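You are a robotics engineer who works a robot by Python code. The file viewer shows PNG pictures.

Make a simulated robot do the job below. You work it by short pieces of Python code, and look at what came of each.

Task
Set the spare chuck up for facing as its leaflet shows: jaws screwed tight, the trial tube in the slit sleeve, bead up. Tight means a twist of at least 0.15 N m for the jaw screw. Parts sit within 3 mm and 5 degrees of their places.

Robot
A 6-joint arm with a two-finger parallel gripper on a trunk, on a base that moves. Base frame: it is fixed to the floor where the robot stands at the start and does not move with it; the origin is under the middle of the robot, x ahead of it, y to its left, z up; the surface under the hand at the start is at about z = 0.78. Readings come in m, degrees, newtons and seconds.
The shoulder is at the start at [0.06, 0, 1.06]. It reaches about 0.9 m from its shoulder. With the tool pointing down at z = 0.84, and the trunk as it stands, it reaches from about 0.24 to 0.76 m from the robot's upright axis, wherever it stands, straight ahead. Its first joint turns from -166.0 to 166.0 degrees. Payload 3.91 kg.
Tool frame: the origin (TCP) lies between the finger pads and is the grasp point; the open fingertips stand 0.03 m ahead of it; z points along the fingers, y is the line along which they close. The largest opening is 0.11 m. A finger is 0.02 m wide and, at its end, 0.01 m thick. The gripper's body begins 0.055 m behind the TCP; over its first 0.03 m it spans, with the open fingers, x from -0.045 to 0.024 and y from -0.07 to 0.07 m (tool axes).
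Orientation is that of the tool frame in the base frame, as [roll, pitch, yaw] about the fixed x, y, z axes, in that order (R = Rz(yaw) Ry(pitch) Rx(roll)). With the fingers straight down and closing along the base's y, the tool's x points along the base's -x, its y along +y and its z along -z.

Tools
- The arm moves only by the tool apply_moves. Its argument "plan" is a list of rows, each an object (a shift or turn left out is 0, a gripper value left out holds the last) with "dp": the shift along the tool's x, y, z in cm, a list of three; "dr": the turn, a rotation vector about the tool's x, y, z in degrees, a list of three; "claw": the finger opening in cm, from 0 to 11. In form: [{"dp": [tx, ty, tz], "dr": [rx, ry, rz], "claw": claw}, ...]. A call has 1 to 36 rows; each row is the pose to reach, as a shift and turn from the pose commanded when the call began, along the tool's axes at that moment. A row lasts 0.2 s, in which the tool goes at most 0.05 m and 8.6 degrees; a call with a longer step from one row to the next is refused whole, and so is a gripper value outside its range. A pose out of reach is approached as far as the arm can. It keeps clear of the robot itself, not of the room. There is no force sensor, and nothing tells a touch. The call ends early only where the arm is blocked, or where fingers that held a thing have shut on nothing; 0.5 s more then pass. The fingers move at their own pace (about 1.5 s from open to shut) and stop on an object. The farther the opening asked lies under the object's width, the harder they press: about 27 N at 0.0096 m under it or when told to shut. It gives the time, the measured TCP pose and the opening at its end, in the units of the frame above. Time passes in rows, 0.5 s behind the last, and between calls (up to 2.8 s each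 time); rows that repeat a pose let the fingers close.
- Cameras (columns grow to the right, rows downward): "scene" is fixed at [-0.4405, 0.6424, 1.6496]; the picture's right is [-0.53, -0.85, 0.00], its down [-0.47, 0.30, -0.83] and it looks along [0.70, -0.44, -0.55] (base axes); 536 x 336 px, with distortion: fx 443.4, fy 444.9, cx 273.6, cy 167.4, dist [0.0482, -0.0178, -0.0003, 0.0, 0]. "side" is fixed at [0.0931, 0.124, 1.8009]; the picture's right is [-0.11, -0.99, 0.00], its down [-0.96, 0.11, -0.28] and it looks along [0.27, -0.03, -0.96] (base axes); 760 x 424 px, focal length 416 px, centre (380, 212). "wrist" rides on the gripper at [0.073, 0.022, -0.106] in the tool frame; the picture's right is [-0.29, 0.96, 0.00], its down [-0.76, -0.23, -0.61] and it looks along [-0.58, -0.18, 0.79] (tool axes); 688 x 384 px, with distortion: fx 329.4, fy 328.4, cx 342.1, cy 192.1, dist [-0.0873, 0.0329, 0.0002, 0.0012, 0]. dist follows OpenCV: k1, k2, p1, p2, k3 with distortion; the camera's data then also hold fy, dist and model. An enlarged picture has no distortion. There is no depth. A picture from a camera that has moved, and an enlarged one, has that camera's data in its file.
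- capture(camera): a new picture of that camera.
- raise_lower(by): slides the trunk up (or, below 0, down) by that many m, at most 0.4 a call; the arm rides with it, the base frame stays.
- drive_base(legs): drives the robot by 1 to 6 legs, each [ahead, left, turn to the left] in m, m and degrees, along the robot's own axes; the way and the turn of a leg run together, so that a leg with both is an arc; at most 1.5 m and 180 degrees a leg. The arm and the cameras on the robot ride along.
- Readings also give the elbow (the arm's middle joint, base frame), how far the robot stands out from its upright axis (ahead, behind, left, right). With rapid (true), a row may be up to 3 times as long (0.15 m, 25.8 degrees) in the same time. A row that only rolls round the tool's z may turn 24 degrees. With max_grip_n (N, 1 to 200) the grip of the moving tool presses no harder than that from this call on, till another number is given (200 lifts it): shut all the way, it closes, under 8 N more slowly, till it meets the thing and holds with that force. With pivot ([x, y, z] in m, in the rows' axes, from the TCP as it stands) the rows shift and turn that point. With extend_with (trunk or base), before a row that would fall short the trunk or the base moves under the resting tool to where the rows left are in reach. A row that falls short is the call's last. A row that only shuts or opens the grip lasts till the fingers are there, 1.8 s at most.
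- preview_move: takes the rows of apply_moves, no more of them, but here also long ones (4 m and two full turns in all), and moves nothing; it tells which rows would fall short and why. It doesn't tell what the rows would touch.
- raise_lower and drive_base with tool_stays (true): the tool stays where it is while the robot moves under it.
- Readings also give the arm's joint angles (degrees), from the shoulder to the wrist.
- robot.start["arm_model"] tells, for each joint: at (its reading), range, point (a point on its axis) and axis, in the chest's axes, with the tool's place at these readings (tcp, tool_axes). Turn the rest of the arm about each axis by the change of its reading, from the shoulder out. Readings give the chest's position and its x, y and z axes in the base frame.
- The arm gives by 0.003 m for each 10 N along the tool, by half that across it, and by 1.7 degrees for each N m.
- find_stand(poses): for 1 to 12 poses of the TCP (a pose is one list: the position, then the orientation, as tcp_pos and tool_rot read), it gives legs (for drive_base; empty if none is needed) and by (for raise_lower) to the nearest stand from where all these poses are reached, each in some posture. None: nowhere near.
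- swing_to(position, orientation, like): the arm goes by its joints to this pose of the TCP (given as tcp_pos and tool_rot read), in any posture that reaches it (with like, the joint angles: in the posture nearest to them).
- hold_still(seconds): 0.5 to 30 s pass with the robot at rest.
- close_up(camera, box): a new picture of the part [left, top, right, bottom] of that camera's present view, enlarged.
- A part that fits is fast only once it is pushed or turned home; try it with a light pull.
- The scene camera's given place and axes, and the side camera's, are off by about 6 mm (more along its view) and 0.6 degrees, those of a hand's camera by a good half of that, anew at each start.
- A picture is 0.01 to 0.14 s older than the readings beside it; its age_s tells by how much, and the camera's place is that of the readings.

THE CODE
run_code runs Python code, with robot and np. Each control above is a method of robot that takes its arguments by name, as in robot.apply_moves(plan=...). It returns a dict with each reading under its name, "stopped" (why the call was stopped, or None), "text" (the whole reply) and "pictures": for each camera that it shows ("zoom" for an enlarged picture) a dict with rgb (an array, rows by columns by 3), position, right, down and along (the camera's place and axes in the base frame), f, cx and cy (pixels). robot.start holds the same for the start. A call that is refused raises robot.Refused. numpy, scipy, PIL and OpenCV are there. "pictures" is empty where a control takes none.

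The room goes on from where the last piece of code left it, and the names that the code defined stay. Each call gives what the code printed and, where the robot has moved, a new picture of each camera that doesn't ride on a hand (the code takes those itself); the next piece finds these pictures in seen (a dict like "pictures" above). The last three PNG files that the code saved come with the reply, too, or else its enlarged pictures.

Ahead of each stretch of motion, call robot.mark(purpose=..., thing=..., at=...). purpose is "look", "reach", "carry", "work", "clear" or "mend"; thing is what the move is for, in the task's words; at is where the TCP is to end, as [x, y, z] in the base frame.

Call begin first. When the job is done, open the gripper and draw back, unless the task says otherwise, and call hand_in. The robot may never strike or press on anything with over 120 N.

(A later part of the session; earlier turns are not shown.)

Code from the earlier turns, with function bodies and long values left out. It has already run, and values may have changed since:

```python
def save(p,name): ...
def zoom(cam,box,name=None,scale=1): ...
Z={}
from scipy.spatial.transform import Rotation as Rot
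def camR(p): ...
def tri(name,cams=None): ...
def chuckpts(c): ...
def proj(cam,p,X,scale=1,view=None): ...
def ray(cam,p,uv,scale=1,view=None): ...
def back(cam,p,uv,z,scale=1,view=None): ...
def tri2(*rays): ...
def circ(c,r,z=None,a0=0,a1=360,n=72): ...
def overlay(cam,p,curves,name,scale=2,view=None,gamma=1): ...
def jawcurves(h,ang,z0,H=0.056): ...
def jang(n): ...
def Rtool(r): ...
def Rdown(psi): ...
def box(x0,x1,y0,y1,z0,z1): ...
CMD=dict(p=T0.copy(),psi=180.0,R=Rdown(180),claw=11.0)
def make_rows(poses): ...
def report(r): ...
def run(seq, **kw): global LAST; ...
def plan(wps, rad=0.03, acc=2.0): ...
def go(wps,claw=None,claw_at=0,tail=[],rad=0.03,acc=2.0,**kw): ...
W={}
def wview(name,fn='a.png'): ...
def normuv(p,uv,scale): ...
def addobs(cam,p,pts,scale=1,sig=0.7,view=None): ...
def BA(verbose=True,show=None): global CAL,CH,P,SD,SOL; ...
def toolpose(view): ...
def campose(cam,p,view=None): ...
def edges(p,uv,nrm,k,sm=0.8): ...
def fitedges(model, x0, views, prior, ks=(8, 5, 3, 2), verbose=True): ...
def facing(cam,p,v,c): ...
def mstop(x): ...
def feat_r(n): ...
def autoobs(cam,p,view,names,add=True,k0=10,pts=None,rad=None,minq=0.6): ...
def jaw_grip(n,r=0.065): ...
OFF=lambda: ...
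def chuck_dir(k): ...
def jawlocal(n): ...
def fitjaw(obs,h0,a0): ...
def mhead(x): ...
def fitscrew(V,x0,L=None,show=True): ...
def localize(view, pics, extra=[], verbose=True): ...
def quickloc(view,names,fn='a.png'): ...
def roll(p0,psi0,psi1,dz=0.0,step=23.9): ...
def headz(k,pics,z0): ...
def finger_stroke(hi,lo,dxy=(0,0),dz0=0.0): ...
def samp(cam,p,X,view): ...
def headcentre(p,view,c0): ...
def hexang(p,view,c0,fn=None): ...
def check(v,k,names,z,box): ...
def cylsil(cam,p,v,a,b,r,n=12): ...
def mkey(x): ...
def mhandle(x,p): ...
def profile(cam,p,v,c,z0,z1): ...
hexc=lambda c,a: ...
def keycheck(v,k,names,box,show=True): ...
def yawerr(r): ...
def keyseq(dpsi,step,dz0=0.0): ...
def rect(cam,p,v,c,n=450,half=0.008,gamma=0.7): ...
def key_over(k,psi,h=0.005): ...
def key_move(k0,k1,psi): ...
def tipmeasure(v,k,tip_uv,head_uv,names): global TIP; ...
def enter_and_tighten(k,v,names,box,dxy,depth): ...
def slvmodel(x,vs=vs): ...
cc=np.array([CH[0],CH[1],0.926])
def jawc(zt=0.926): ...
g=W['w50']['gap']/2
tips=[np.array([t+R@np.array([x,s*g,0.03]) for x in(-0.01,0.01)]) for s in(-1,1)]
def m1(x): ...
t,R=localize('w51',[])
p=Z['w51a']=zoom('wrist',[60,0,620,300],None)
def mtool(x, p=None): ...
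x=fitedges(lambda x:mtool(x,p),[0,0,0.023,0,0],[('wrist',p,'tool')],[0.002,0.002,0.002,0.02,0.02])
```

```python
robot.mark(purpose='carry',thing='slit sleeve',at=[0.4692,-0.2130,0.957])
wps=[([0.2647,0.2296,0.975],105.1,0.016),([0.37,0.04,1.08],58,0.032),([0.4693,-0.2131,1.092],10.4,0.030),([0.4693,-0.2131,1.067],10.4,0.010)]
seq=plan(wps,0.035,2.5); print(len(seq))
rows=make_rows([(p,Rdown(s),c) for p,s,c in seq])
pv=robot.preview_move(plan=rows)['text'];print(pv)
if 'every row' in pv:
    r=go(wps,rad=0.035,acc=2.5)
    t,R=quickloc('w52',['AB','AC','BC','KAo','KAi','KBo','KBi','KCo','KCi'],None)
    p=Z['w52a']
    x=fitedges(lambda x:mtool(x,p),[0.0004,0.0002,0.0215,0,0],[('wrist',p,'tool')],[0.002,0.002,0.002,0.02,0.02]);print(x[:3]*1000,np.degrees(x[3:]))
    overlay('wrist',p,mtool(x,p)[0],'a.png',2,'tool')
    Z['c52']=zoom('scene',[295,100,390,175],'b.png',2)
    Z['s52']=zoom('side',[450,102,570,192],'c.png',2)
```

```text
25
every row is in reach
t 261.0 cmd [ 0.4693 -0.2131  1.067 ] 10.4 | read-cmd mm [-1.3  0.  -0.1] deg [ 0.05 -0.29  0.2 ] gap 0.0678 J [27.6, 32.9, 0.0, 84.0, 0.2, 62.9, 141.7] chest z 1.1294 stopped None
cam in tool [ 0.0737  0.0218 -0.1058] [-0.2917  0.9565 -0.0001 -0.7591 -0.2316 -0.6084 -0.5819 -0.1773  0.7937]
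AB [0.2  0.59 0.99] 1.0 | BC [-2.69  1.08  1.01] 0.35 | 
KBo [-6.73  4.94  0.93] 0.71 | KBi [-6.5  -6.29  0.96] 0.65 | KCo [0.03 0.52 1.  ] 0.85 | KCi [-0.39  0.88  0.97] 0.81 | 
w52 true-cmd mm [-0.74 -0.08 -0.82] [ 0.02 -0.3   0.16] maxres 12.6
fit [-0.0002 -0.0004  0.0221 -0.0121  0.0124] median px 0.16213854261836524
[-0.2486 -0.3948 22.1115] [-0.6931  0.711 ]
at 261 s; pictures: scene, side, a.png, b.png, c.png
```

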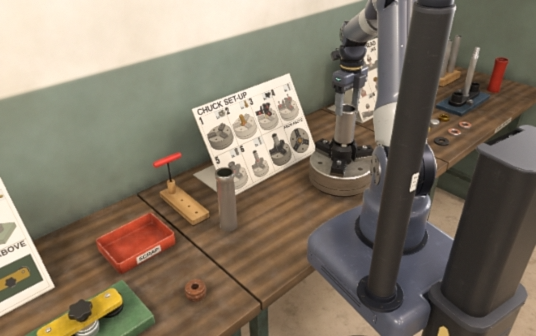

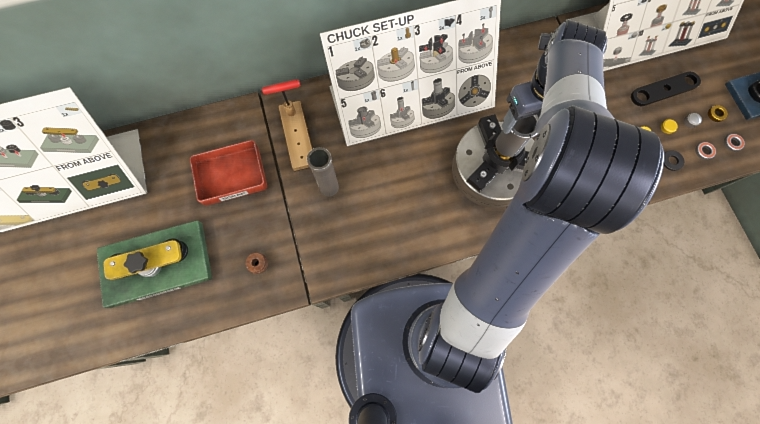

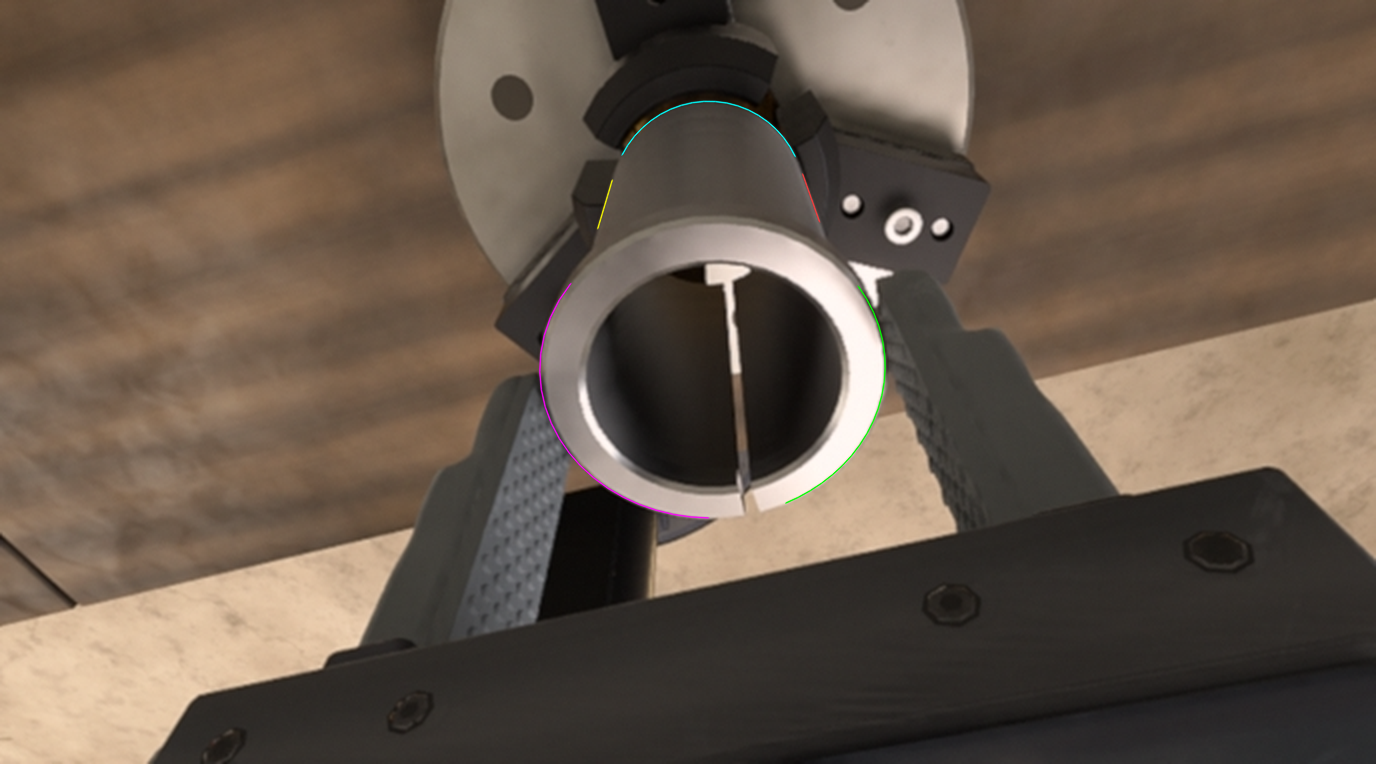

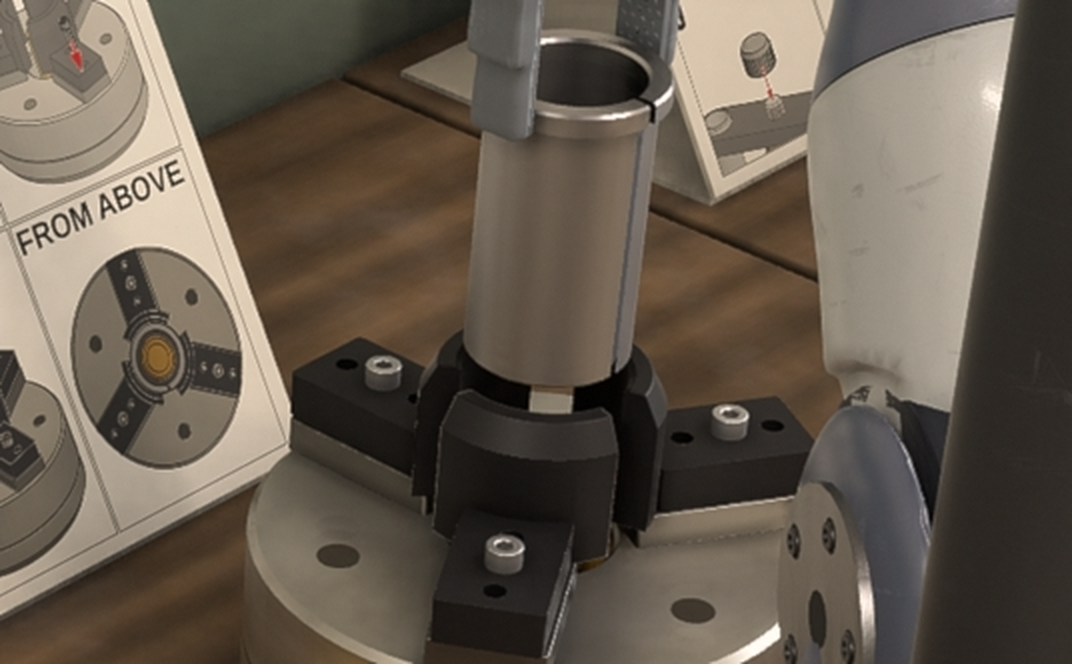

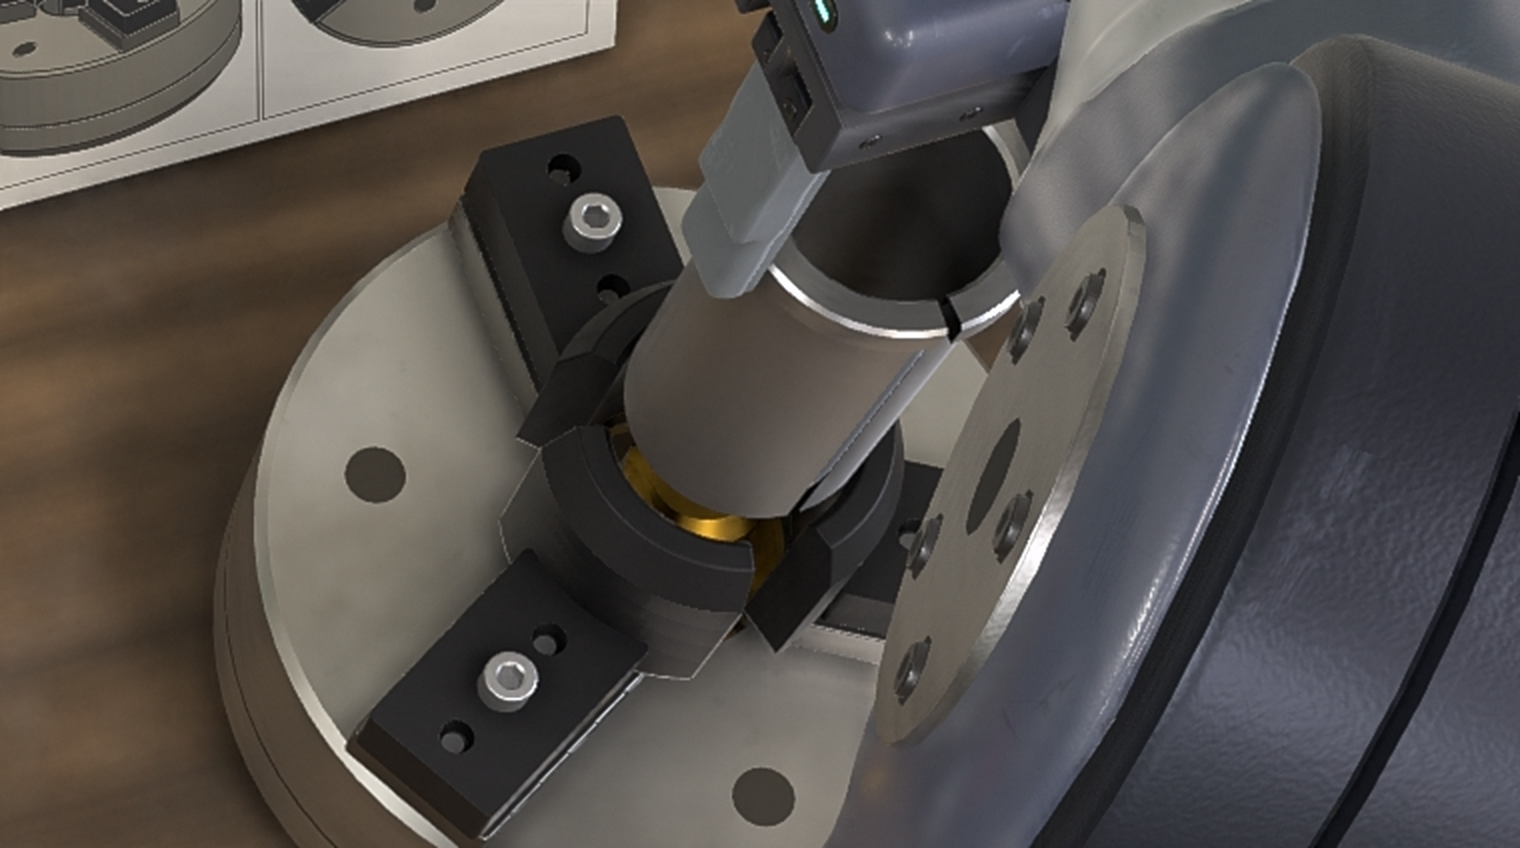

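```python
t,R=quickloc('w52',['AB','KCo','KCi'],None)
p=Z['w52a']
V3=[('wrist',p,'w52'),('scene',Z['c52'],None),('side',Z['s52'],None)]
def ring3(c,ax,r,a0,a1,n=20):
    Rt=Rot.align_vectors([ax],[[0,0,1]])[0].as_matrix()
    return circ([0,0,0],r,0,a0,a1,n)@Rt.T+c
def m3(x,V=None):
    V=V or V3
    b=np.array(x[:3]); ax=np.array([x[3],x[4],1]);ax/=np.linalg.norm(ax); out=[]
    for cam,p,v in V:
        f=facing(cam,p,v,b)
        cs=[ring3(b+ax*0.001,ax,0.0298,f-60,f+50)]
        if cam=='wrist':
            cs+=[ring3(b+ax*0.1093,ax,0.0338,f-150,f-50),ring3(b+ax*0.1093,ax,0.0338,f+50,f+180)]+cylsil(cam,p,v,b+ax*0.01,b+ax*0.05,0.030)
        elif cam=='scene':
            cs+=cylsil(cam,p,v,b+ax*0.006,b+ax*0.085,0.030)+[ring3(b+ax*0.102,ax,0.034,f-10,f+40,10)]
        else:
            cs+=cylsil(cam,p,v,b+ax*0.006,b+ax*0.045,0.030)
        out.append(cs)
    return out
x=fitedges(m3,[0.4695,-0.212,0.934,0,0],V3,[0.003,0.003,0.003,0.03,0.03])
print('bottom - chuck',(x[:2]-CH[:2])*1000,'z',x[2],'tilt',np.degrees(x[3:]),'top - chuck',(x[:2]+0.11*x[3:]-CH[:2])*1000,'tcp-chuck',(t[:2]-CH[:2])*1000,t[2])
for (cam,pp,v),cs,fn in zip(V3,m3(x),('a.png','b.png','c.png')): overlay(cam,pp,cs+[circ(cc,0.039,0.9268,a-45,a+45,20) for a in (10.2,130.2,250.2)],fn,2,v,0.7)
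top=np.r_[x[:2]+0.11*x[3:],x[2]+0.11]
for cam,pp,v,uvs in(('wrist',p,'w52',[(747,517),(760,513)]),('side',Z['s52'],None,[(947,331),(961,328)])):
    for uv in uvs:
        q=back(cam,pp,uv,top[2]-0.0005,2,v)-top; print(cam,np.degrees(np.arctan2(q[1],q[0]))%360,np.linalg.norm(q[:2]))
```

```text
cam in tool [ 0.0737  0.0218 -0.1058] [-0.2917  0.9565 -0.0001 -0.7591 -0.2316 -0.6084 -0.5819 -0.1773  0.7937]
AB [0.2  0.59 0.99] 1.0 | 
KCo [0.02 0.5  1.  ] 0.85 | KCi [-0.31  0.88  0.97] 0.83 | 
w52 true-cmd mm [-0.67  0.13 -0.2 ] [ 0.05 -0.28  0.16] maxres 0.6
fit [ 0.4702 -0.2133  0.9344 -0.013   0.0024] median px 0.25336925524586257
bottom - chuck [ 1.1577 -0.458 ] z 0.9344416316640458 tilt [-0.7437  0.1347] top - chuck [-0.2701 -0.1995] tcp-chuck [-0.4041 -0.1389] 1.066796969608541
wrist 187.4076007371532 0.03445784226150264
wrist 192.5138846585012 0.0341313235995866
side 186.17396577027927 0.03418814331402956
side 191.40925087564676 0.03430164960803221
at 261 s; pictures: a.png, b.png, c.png
```

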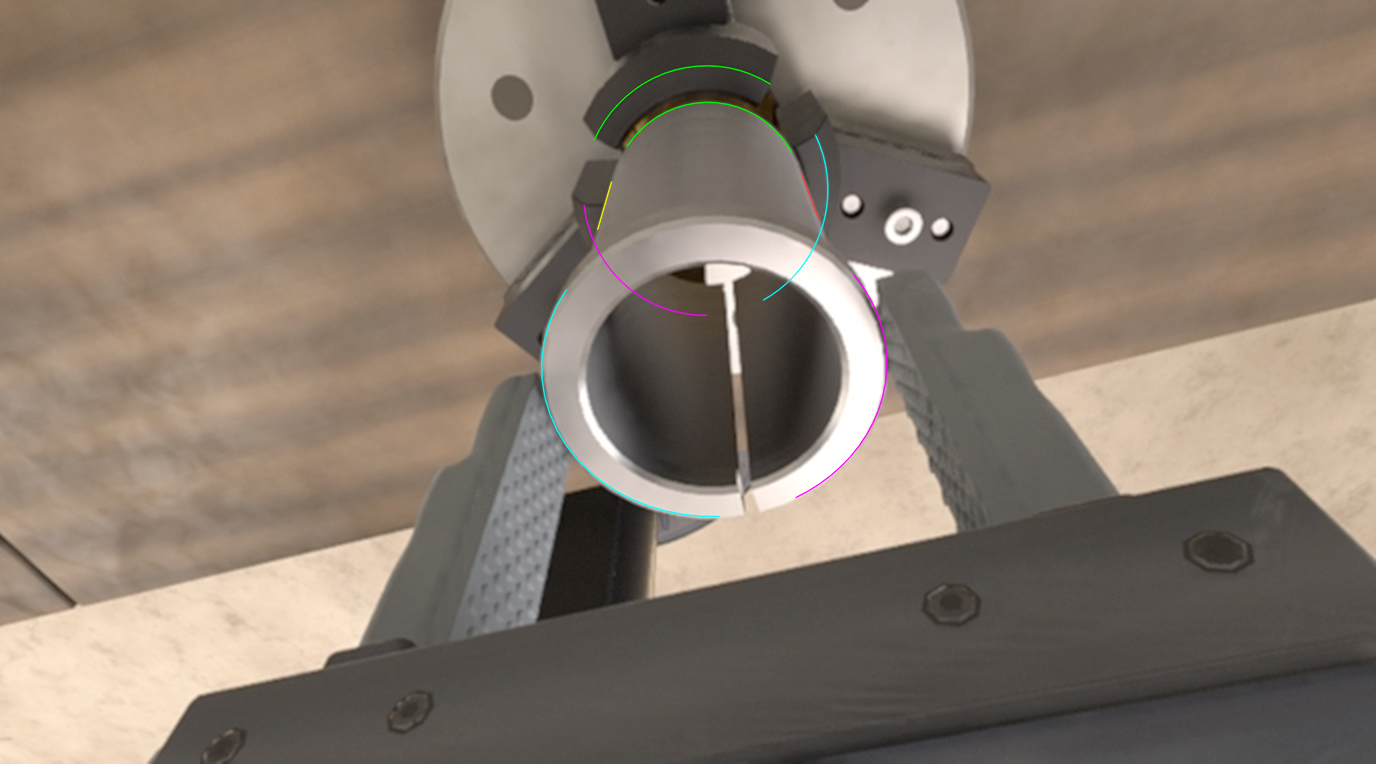

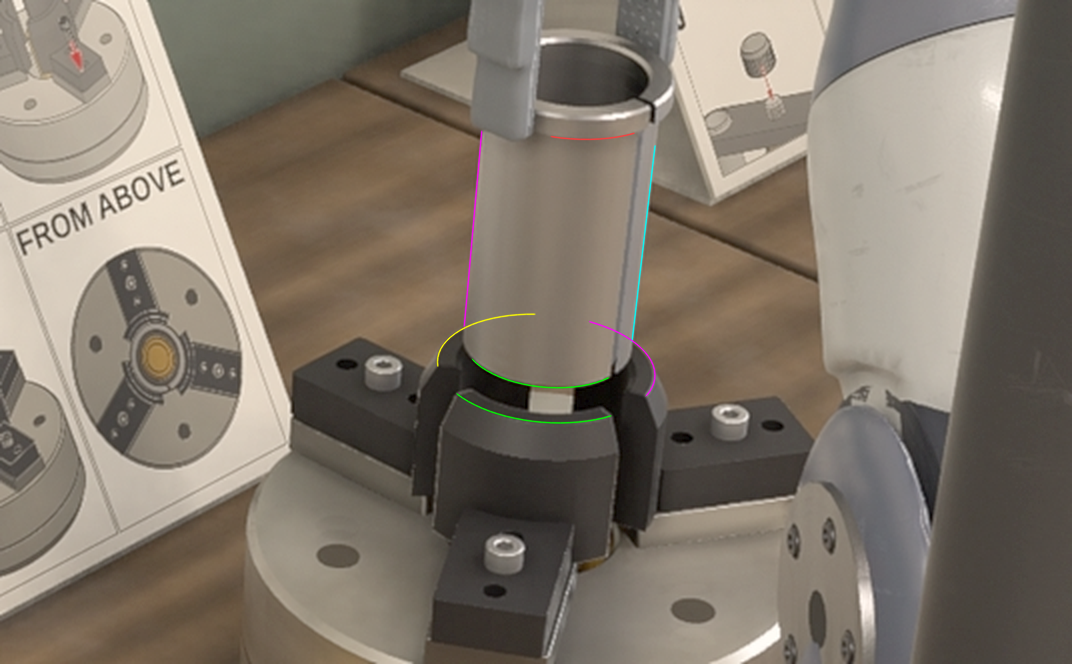

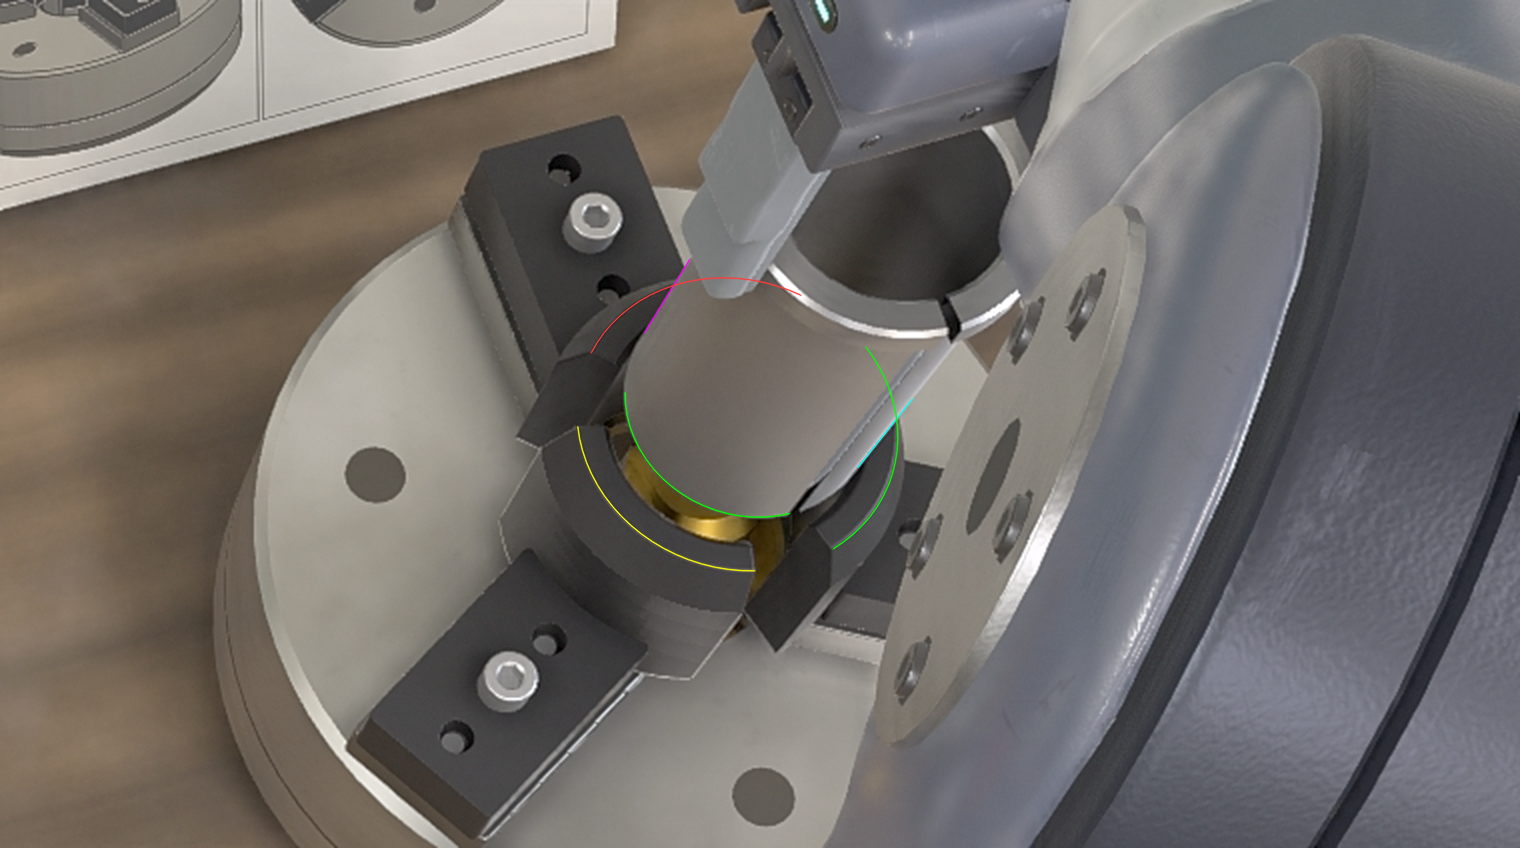

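```python
r=go([([0.4682,-0.2127,1.0625],10.9,0.003),([0.4682,-0.2127,1.054],10.9,0.004),([0.4687,-0.2129,1.035],10.9,0.008)],rad=0.002,acc=1.5)
t,R=quickloc('w53',['AB','AC','KCo','KCi'],None)
p=Z['w53a']
x=fitedges(lambda x:mtool(x,p),[0.0,0.0,0.022,0,0],[('wrist',p,'tool')],[0.002,0.002,0.002,0.02,0.02]);print(x[:3]*1000,np.degrees(x[3:]))
overlay('wrist',p,mtool(x,p)[0],'a.png',2,'tool')
Z['c53']=zoom('scene',[295,100,390,175],'b.png',2)
print((t[:2]-CH[:2])*1000,t[2])
```

```text
t 263.0 cmd [ 0.4687 -0.2129  1.035 ] 10.9 | read-cmd mm [ 0.1 -0.3  0.7] deg [-0.14  0.18  0.3 ] gap 0.0678 J [27.5, 35.8, 0.0, 85.7, -0.2, 58.5, 141.5] chest z 1.1294 stopped None
cam in tool [ 0.0721  0.0215 -0.1043] [-0.2909  0.9568  0.     -0.7598 -0.231  -0.6078 -0.5815 -0.1768  0.7941]
AB [1.38 0.9  0.99] 1.0 | 
KCo [1.08 0.01 1.  ] 0.92 | KCi [0.9  0.22 0.99] 0.88 | 
w53 true-cmd mm [-0.12  0.48  0.01] [-0.11  0.17  0.23] maxres 0.8
fit [-0.0003 -0.0004  0.0225 -0.0152  0.0053] median px 0.25917272052005097
[-0.3177 -0.4482 22.4551] [-0.8715  0.3026]
[-0.4539  0.4135] 1.0350097678088122
at 263 s; pictures: scene, side, a.png, b.png
```

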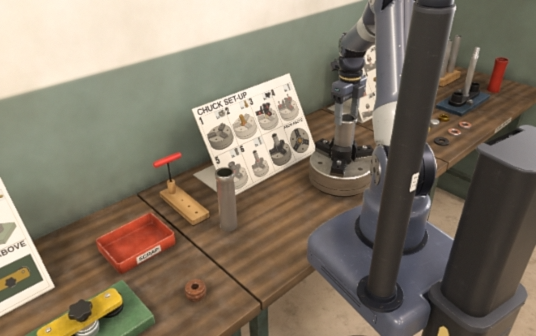

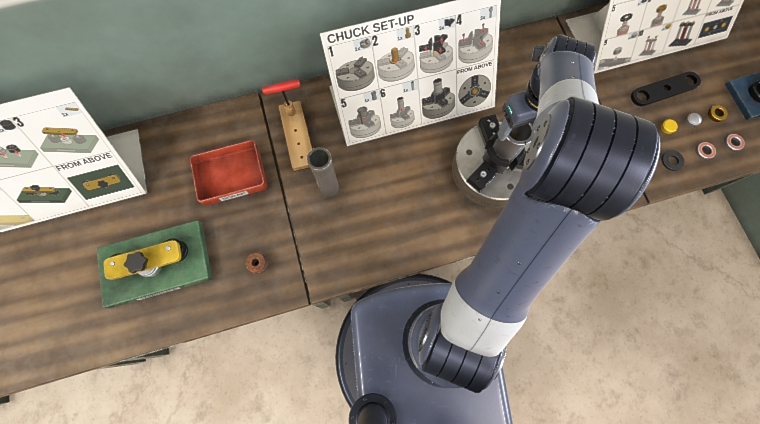

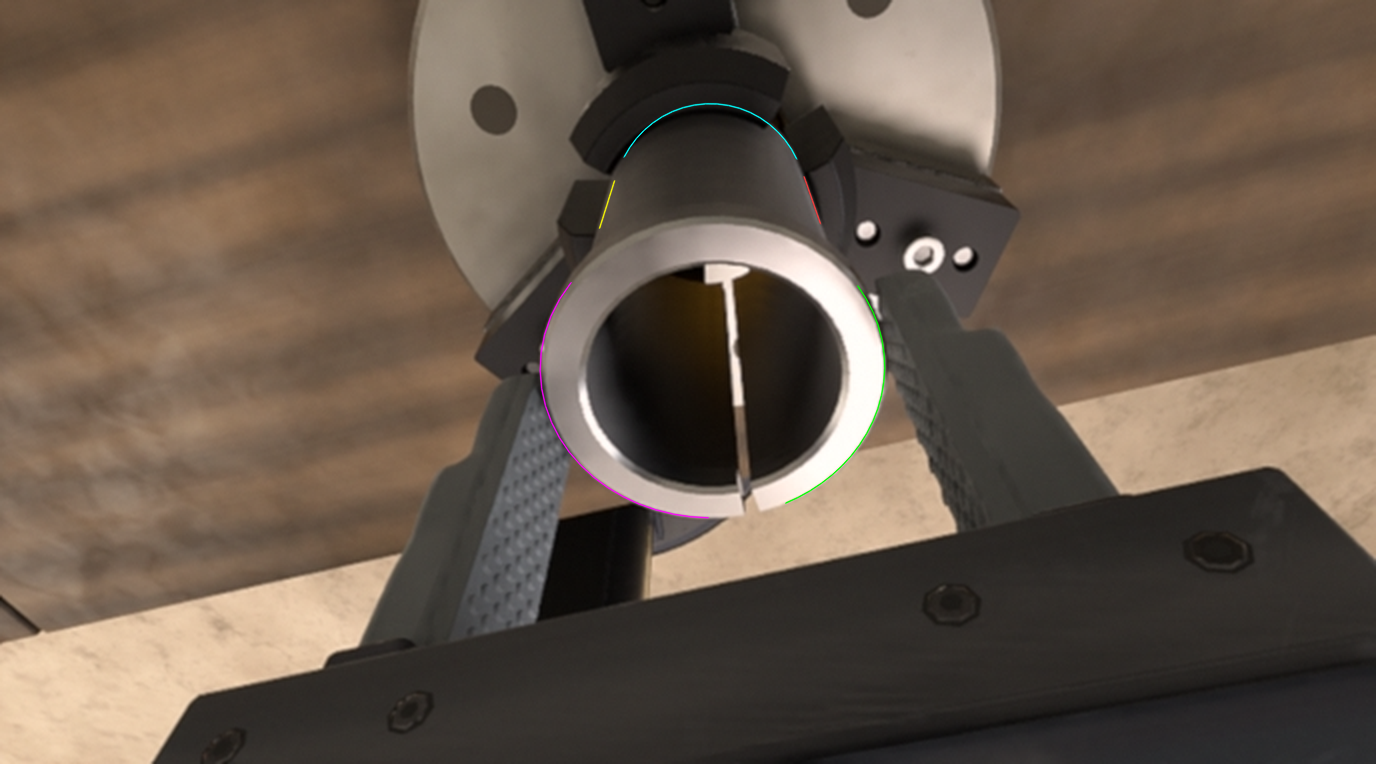

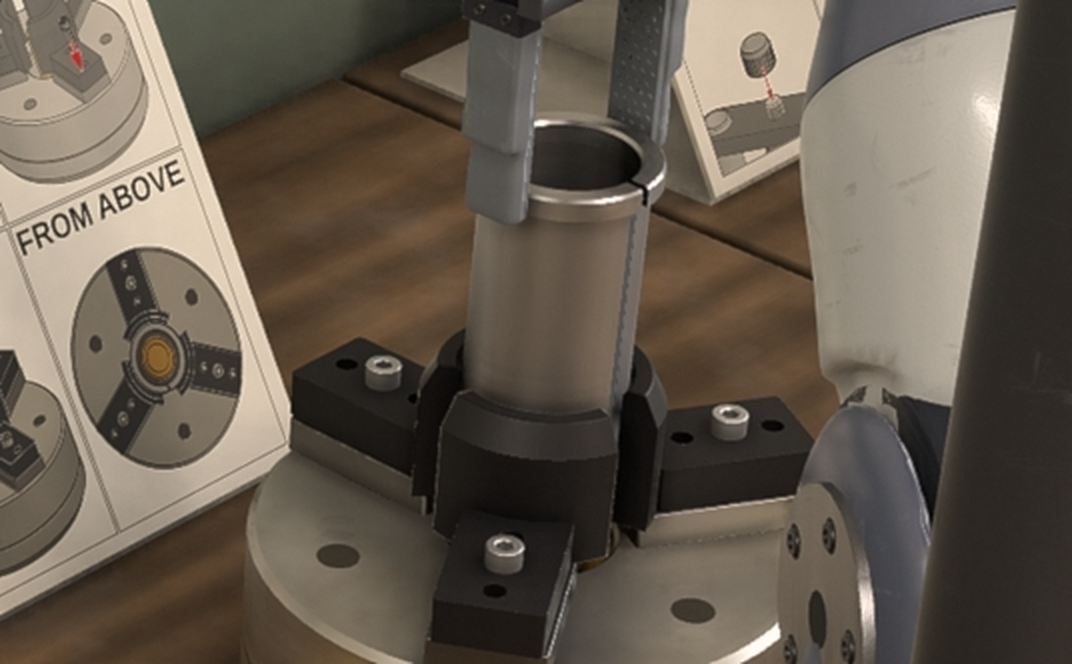

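```python
r=go([([0.4692,-0.2131,1.01],10.9,0.010),([0.4693,-0.2131,0.968],10.9,0.010),([0.4693,-0.2131,0.9568],10.9,0.004)],rad=0.004,acc=1.5)
t,R=quickloc('w54',['AB','AC','KAi'],None)
p=Z['w54a']
overlay('wrist',p,mtool(x,p)[0][:2],'a.png',2,'tool')
Z['c54']=zoom('scene',[318,130,368,162],None)
Z['s54']=zoom('side',[464,128,544,178],None)
cs=[circ(cc,0.034,0.934),circ(cc,0.034,0.9268,100,230),np.array([[CH[0]+r*np.cos(np.radians(190.2)),CH[1]+r*np.sin(np.radians(190.2)),0.9348] for r in (0.02,0.04)])]
overlay('scene',Z['c54'],cs,'b.png',2,None,0.7);overlay('side',Z['s54'],cs,'c.png',2,None,0.7)
print((t[:2]-CH[:2])*1000,t[2])
```

```text
t 265.3 cmd [ 0.4693 -0.2131  0.9568] 10.9 | read-cmd mm [-1.1  1.1  2.1] deg [-0.12  0.08  0.3 ] gap 0.0678 J [27.3, 44.1, 0.0, 88.1, -0.2, 47.8, 141.8] chest z 1.1295 stopped None
cam in tool [ 0.0737  0.023  -0.1036] [-0.2931  0.9561 -0.0009 -0.7596 -0.2334 -0.6071 -0.5806 -0.1772  0.7947]
AB [1.18 2.14 0.99] 1.0 | AC [0.28 2.14 0.99] 0.67 | 
KAi [0.76 3.98 0.99] 0.96 | 
w54 true-cmd mm [0.57 0.85 1.01] [-0.12  0.06  0.21] maxres 0.9
[0.8353 0.5832] 0.95781441922149
at 265 s; pictures: scene, side, a.png, b.png, c.png
```

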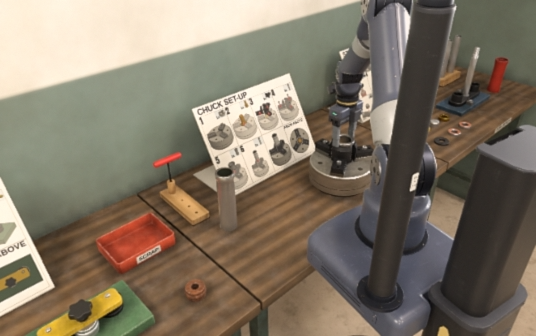

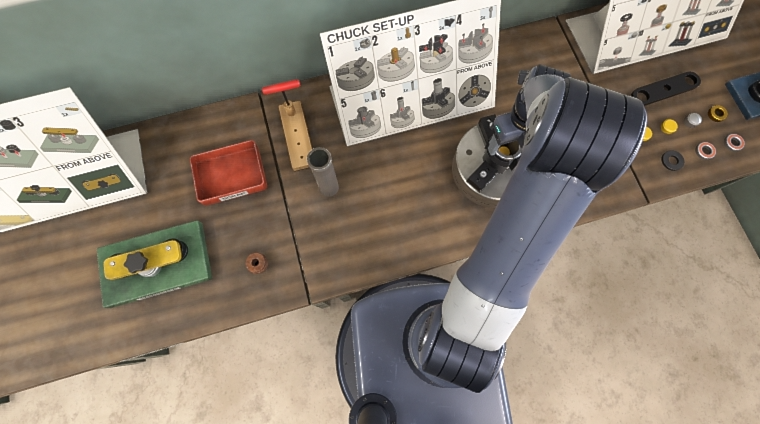

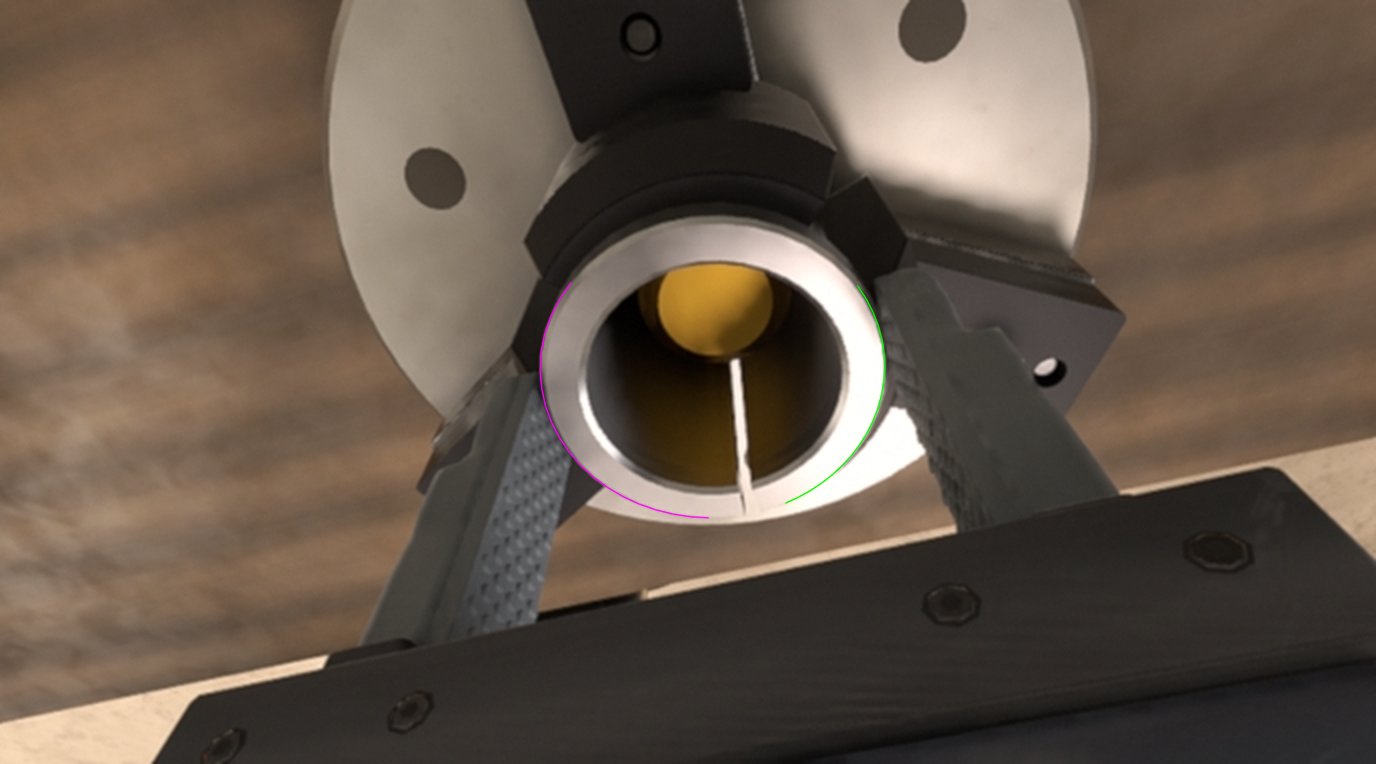

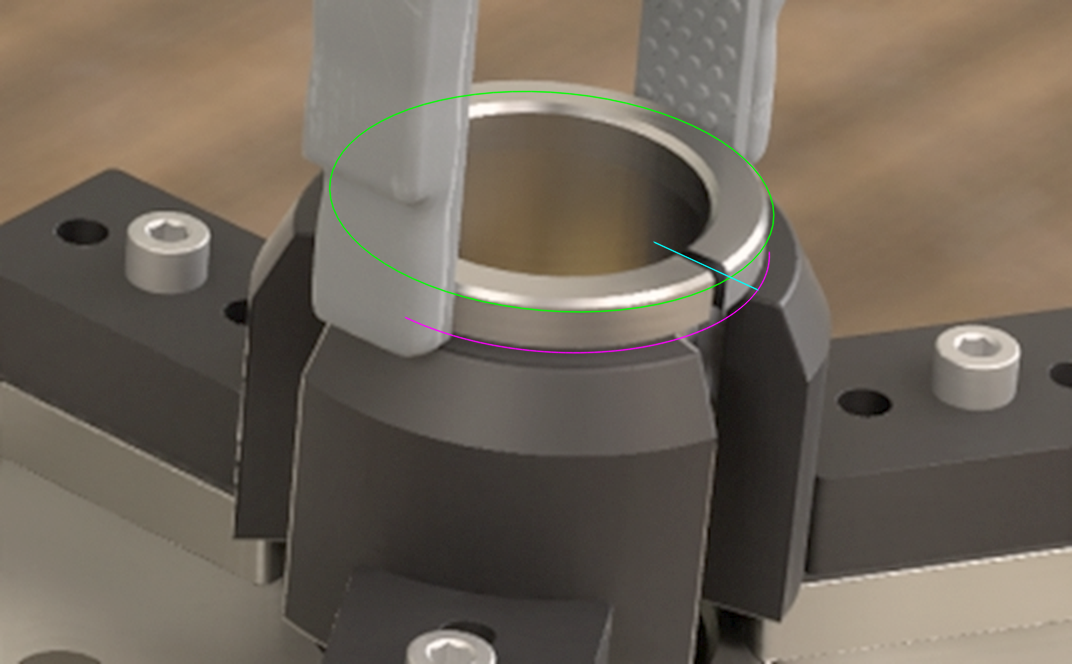

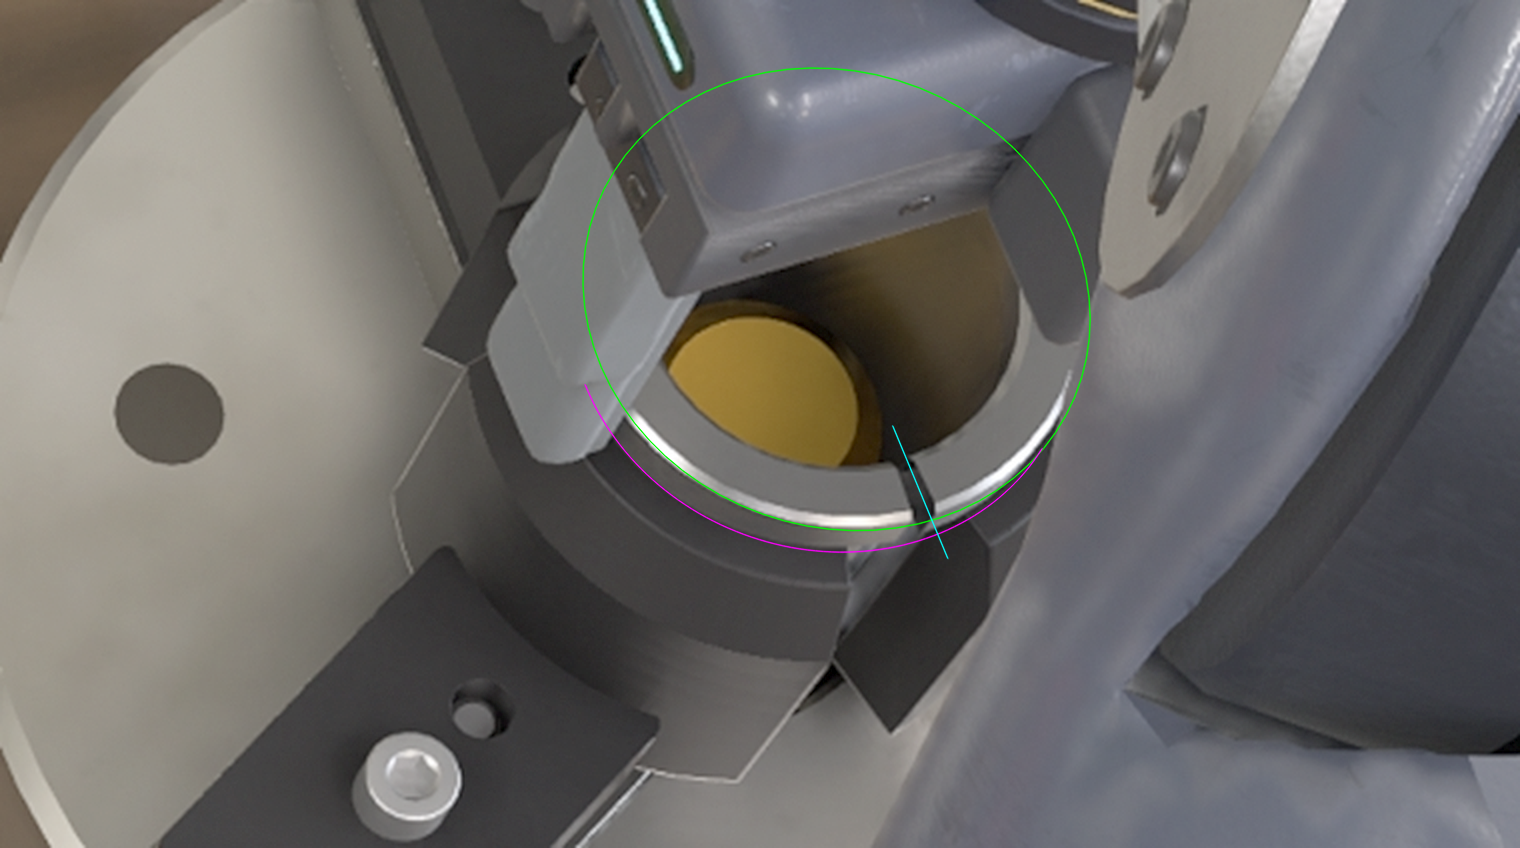

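```python
Z['s_tube2']=zoom('side',[262,136,389,207],None)
Z['c_tube2']=zoom('scene',[166,160,286,235],None)
VT=[('side',Z['s_tube2'],None),('scene',Z['c_tube2'],None)]
def tubemodel(x):
    cx,cy,zt,rc,rb,zb=x; c=np.array([cx,cy,zt]); out=[]
    for cam,p,v in VT:
        f=facing(cam,p,v,c); cs=[circ(c,rc-0.0005,zt-0.0008,f+100,f+260,24),circ(c,rb-0.0002,zb+0.001,f-60,f+60,16)]
        cs+=cylsil(cam,p,v,np.array([cx,cy,zb+0.008]),np.array([cx,cy,zt-0.06]),rb)
        out.append(cs)
    return out
xt=fitedges(tubemodel,[0.4687,0.2158,0.9690,0.0265,0.0245,0.7793],VT,[0.002,0.002,0.002,0.001,0.001,0.0005])
for (cam,p,v),cs,fn in zip(VT,tubemodel(xt),('a.png','b.png')): overlay(cam,p,cs,fn,2,v)
zoom('scene',[205,163,245,193],'c.png',2)
```

```text
fit [0.4689 0.2157 0.9693 0.0269 0.025  0.7787] median px 0.056995524657357265
at 265 s; pictures: a.png, b.png, c.png
```

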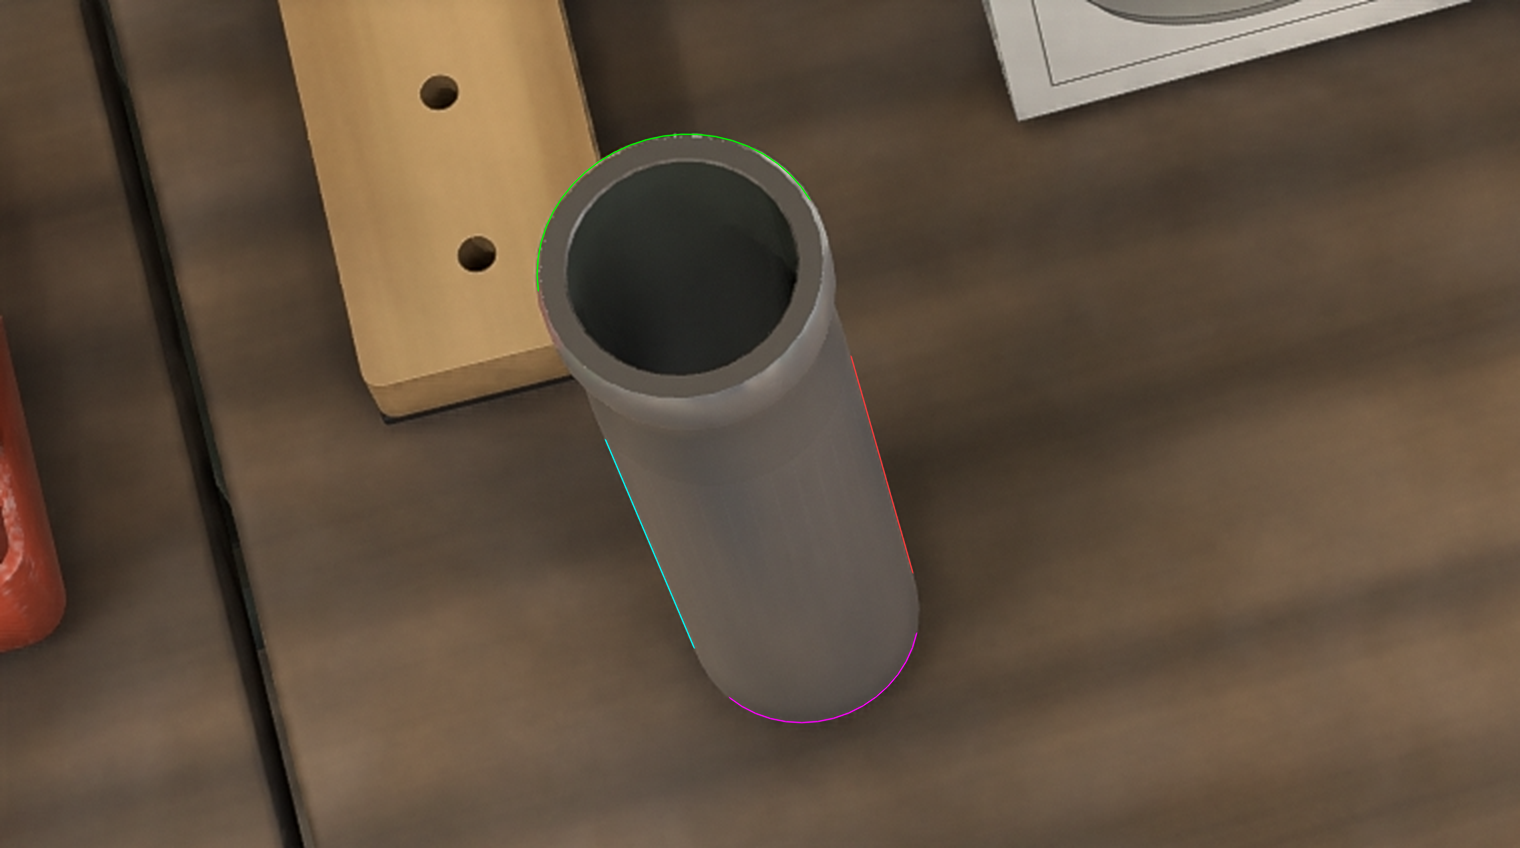

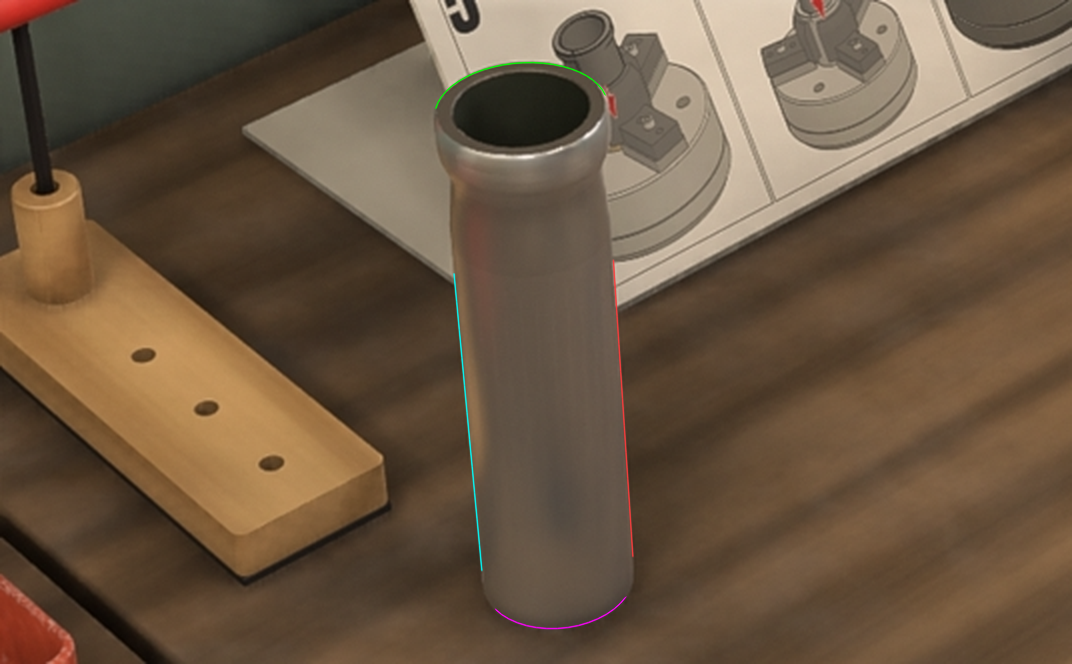

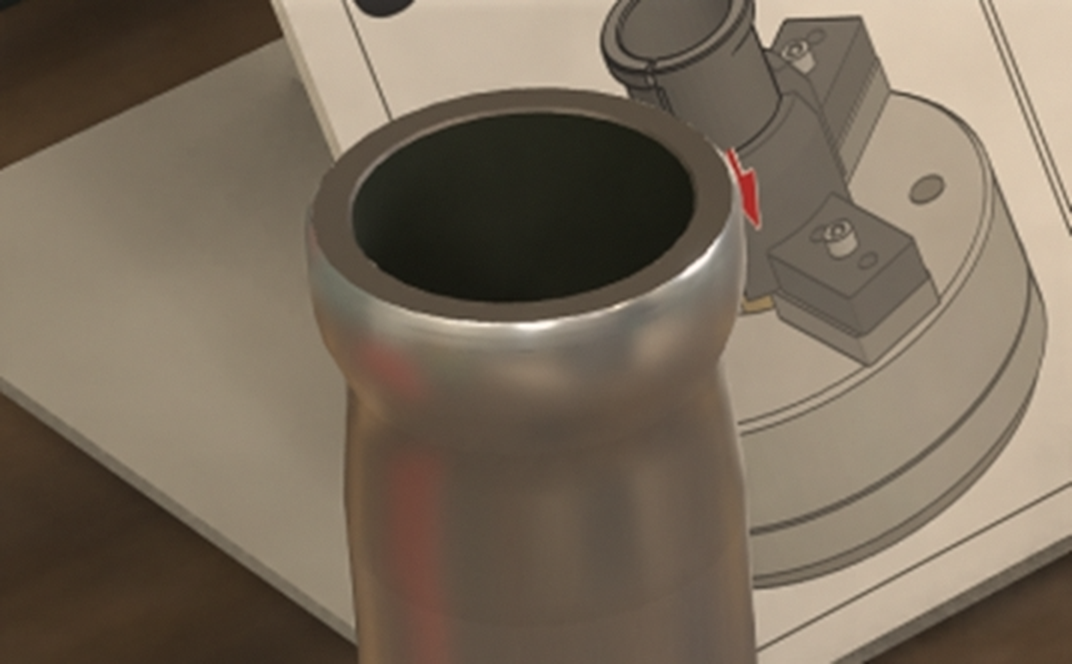

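```python
P['tube']=np.array([0.4689,0.2157,0.9693])
wps=[([0.4693,-0.2131,1.015],10.9,0.020),([0.4690,0.0,1.04],33,0.044),([0.4692,0.2154,1.045],56,0.044),([0.4692,0.2154,0.978],56,0.015)]
seq=plan(wps,0.028); print(len(seq))
pv=robot.preview_move(plan=make_rows([(p,Rdown(s),c) for p,s,c in seq]))['text'];print(pv)
if 'every row' in pv:
    robot.mark(purpose='clear',thing='slit sleeve',at=[0.4693,-0.2131,0.9568])
    run([[CMD['p'],CMD['psi'],8.0]])
    robot.mark(purpose='reach',thing='trial tube',at=[0.4692,0.2154,0.963])
    r=go(wps,rad=0.028,claw=7.2,claw_at=8)
    wview('w55',None);t,R=localize('w55',[])
    p=Z['w55a']=zoom('wrist',[60,0,620,300],None)
    def m1(x):
        c=np.array(x[:3]); f=facing('wrist',p,'w55',c)
        return [[circ(c,0.0264,c[2]-0.0008,f+90,f+270,30),circ(c,0.0248,c[2]-0.189,f-60,f+60,20)]+cylsil('wrist',p,'w55',c-[0,0,0.18],c-[0,0,0.06],0.025)]
    x=fitedges(m1,P['tube'],[('wrist',p,'w55')],[0.002,0.002,0.002])
    print('seen - known',(x-P['tube'])*1000,'tube - tcp',(x-t)*1000)
    overlay('wrist',p,m1(x)[0],'a.png',2,'w55')
    Z['c55']=zoom('scene',[318,130,368,162],None)
    Z['s55']=zoom('side',[464,128,544,178],None)
    cs=[circ(cc,0.034,0.934),circ(cc,0.034,0.9268,100,230),np.array([[CH[0]+r*np.cos(np.radians(190.2)),CH[1]+r*np.sin(np.radians(190.2)),0.9348] for r in (0.02,0.04)])]
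    overlay('scene',Z['c55'],cs,'b.png',2,None,0.7);overlay('side',Z['s55'],cs,'c.png',2,None,0.7)
```

```text
18
every row is in reach
t 265.9 cmd [ 0.4693 -0.2131  0.9568] 10.9 | read-cmd mm [0.2 1.3 0.7] deg [-0.02  0.1   0.3 ] gap 0.0796 J [27.3, 44.2, 0.0, 88.1, -0.1, 47.8, 141.7] chest z 1.1294 stopped None
t 270.6 cmd [0.4692 0.2154 0.978 ] 56.0 | read-cmd mm [ 1.1 -0.5 -0.5] deg [-0.11 -0.17 -0.  ] gap 0.0719 J [-27.7, 42.1, 0.0, 87.4, -0.2, 50.3, 151.8] chest z 1.1299 stopped None
cam in tool [ 0.0733  0.0212 -0.1039] [-0.2889  0.9574  0.0002 -0.7597 -0.2291 -0.6086 -0.5826 -0.176   0.7935]
w55 true-cmd mm [ 0.85 -0.22 -1.5 ] [-0.15 -0.12  0.04] maxres None
fit [0.4681 0.2147 0.9683] median px 0.22676436511631531
seen - known [-0.7727 -0.9632 -1.0189] tube - tcp [-1.9231 -0.4461 -8.2187]
at 271 s; pictures: scene, side, a.png, b.png, c.png
```

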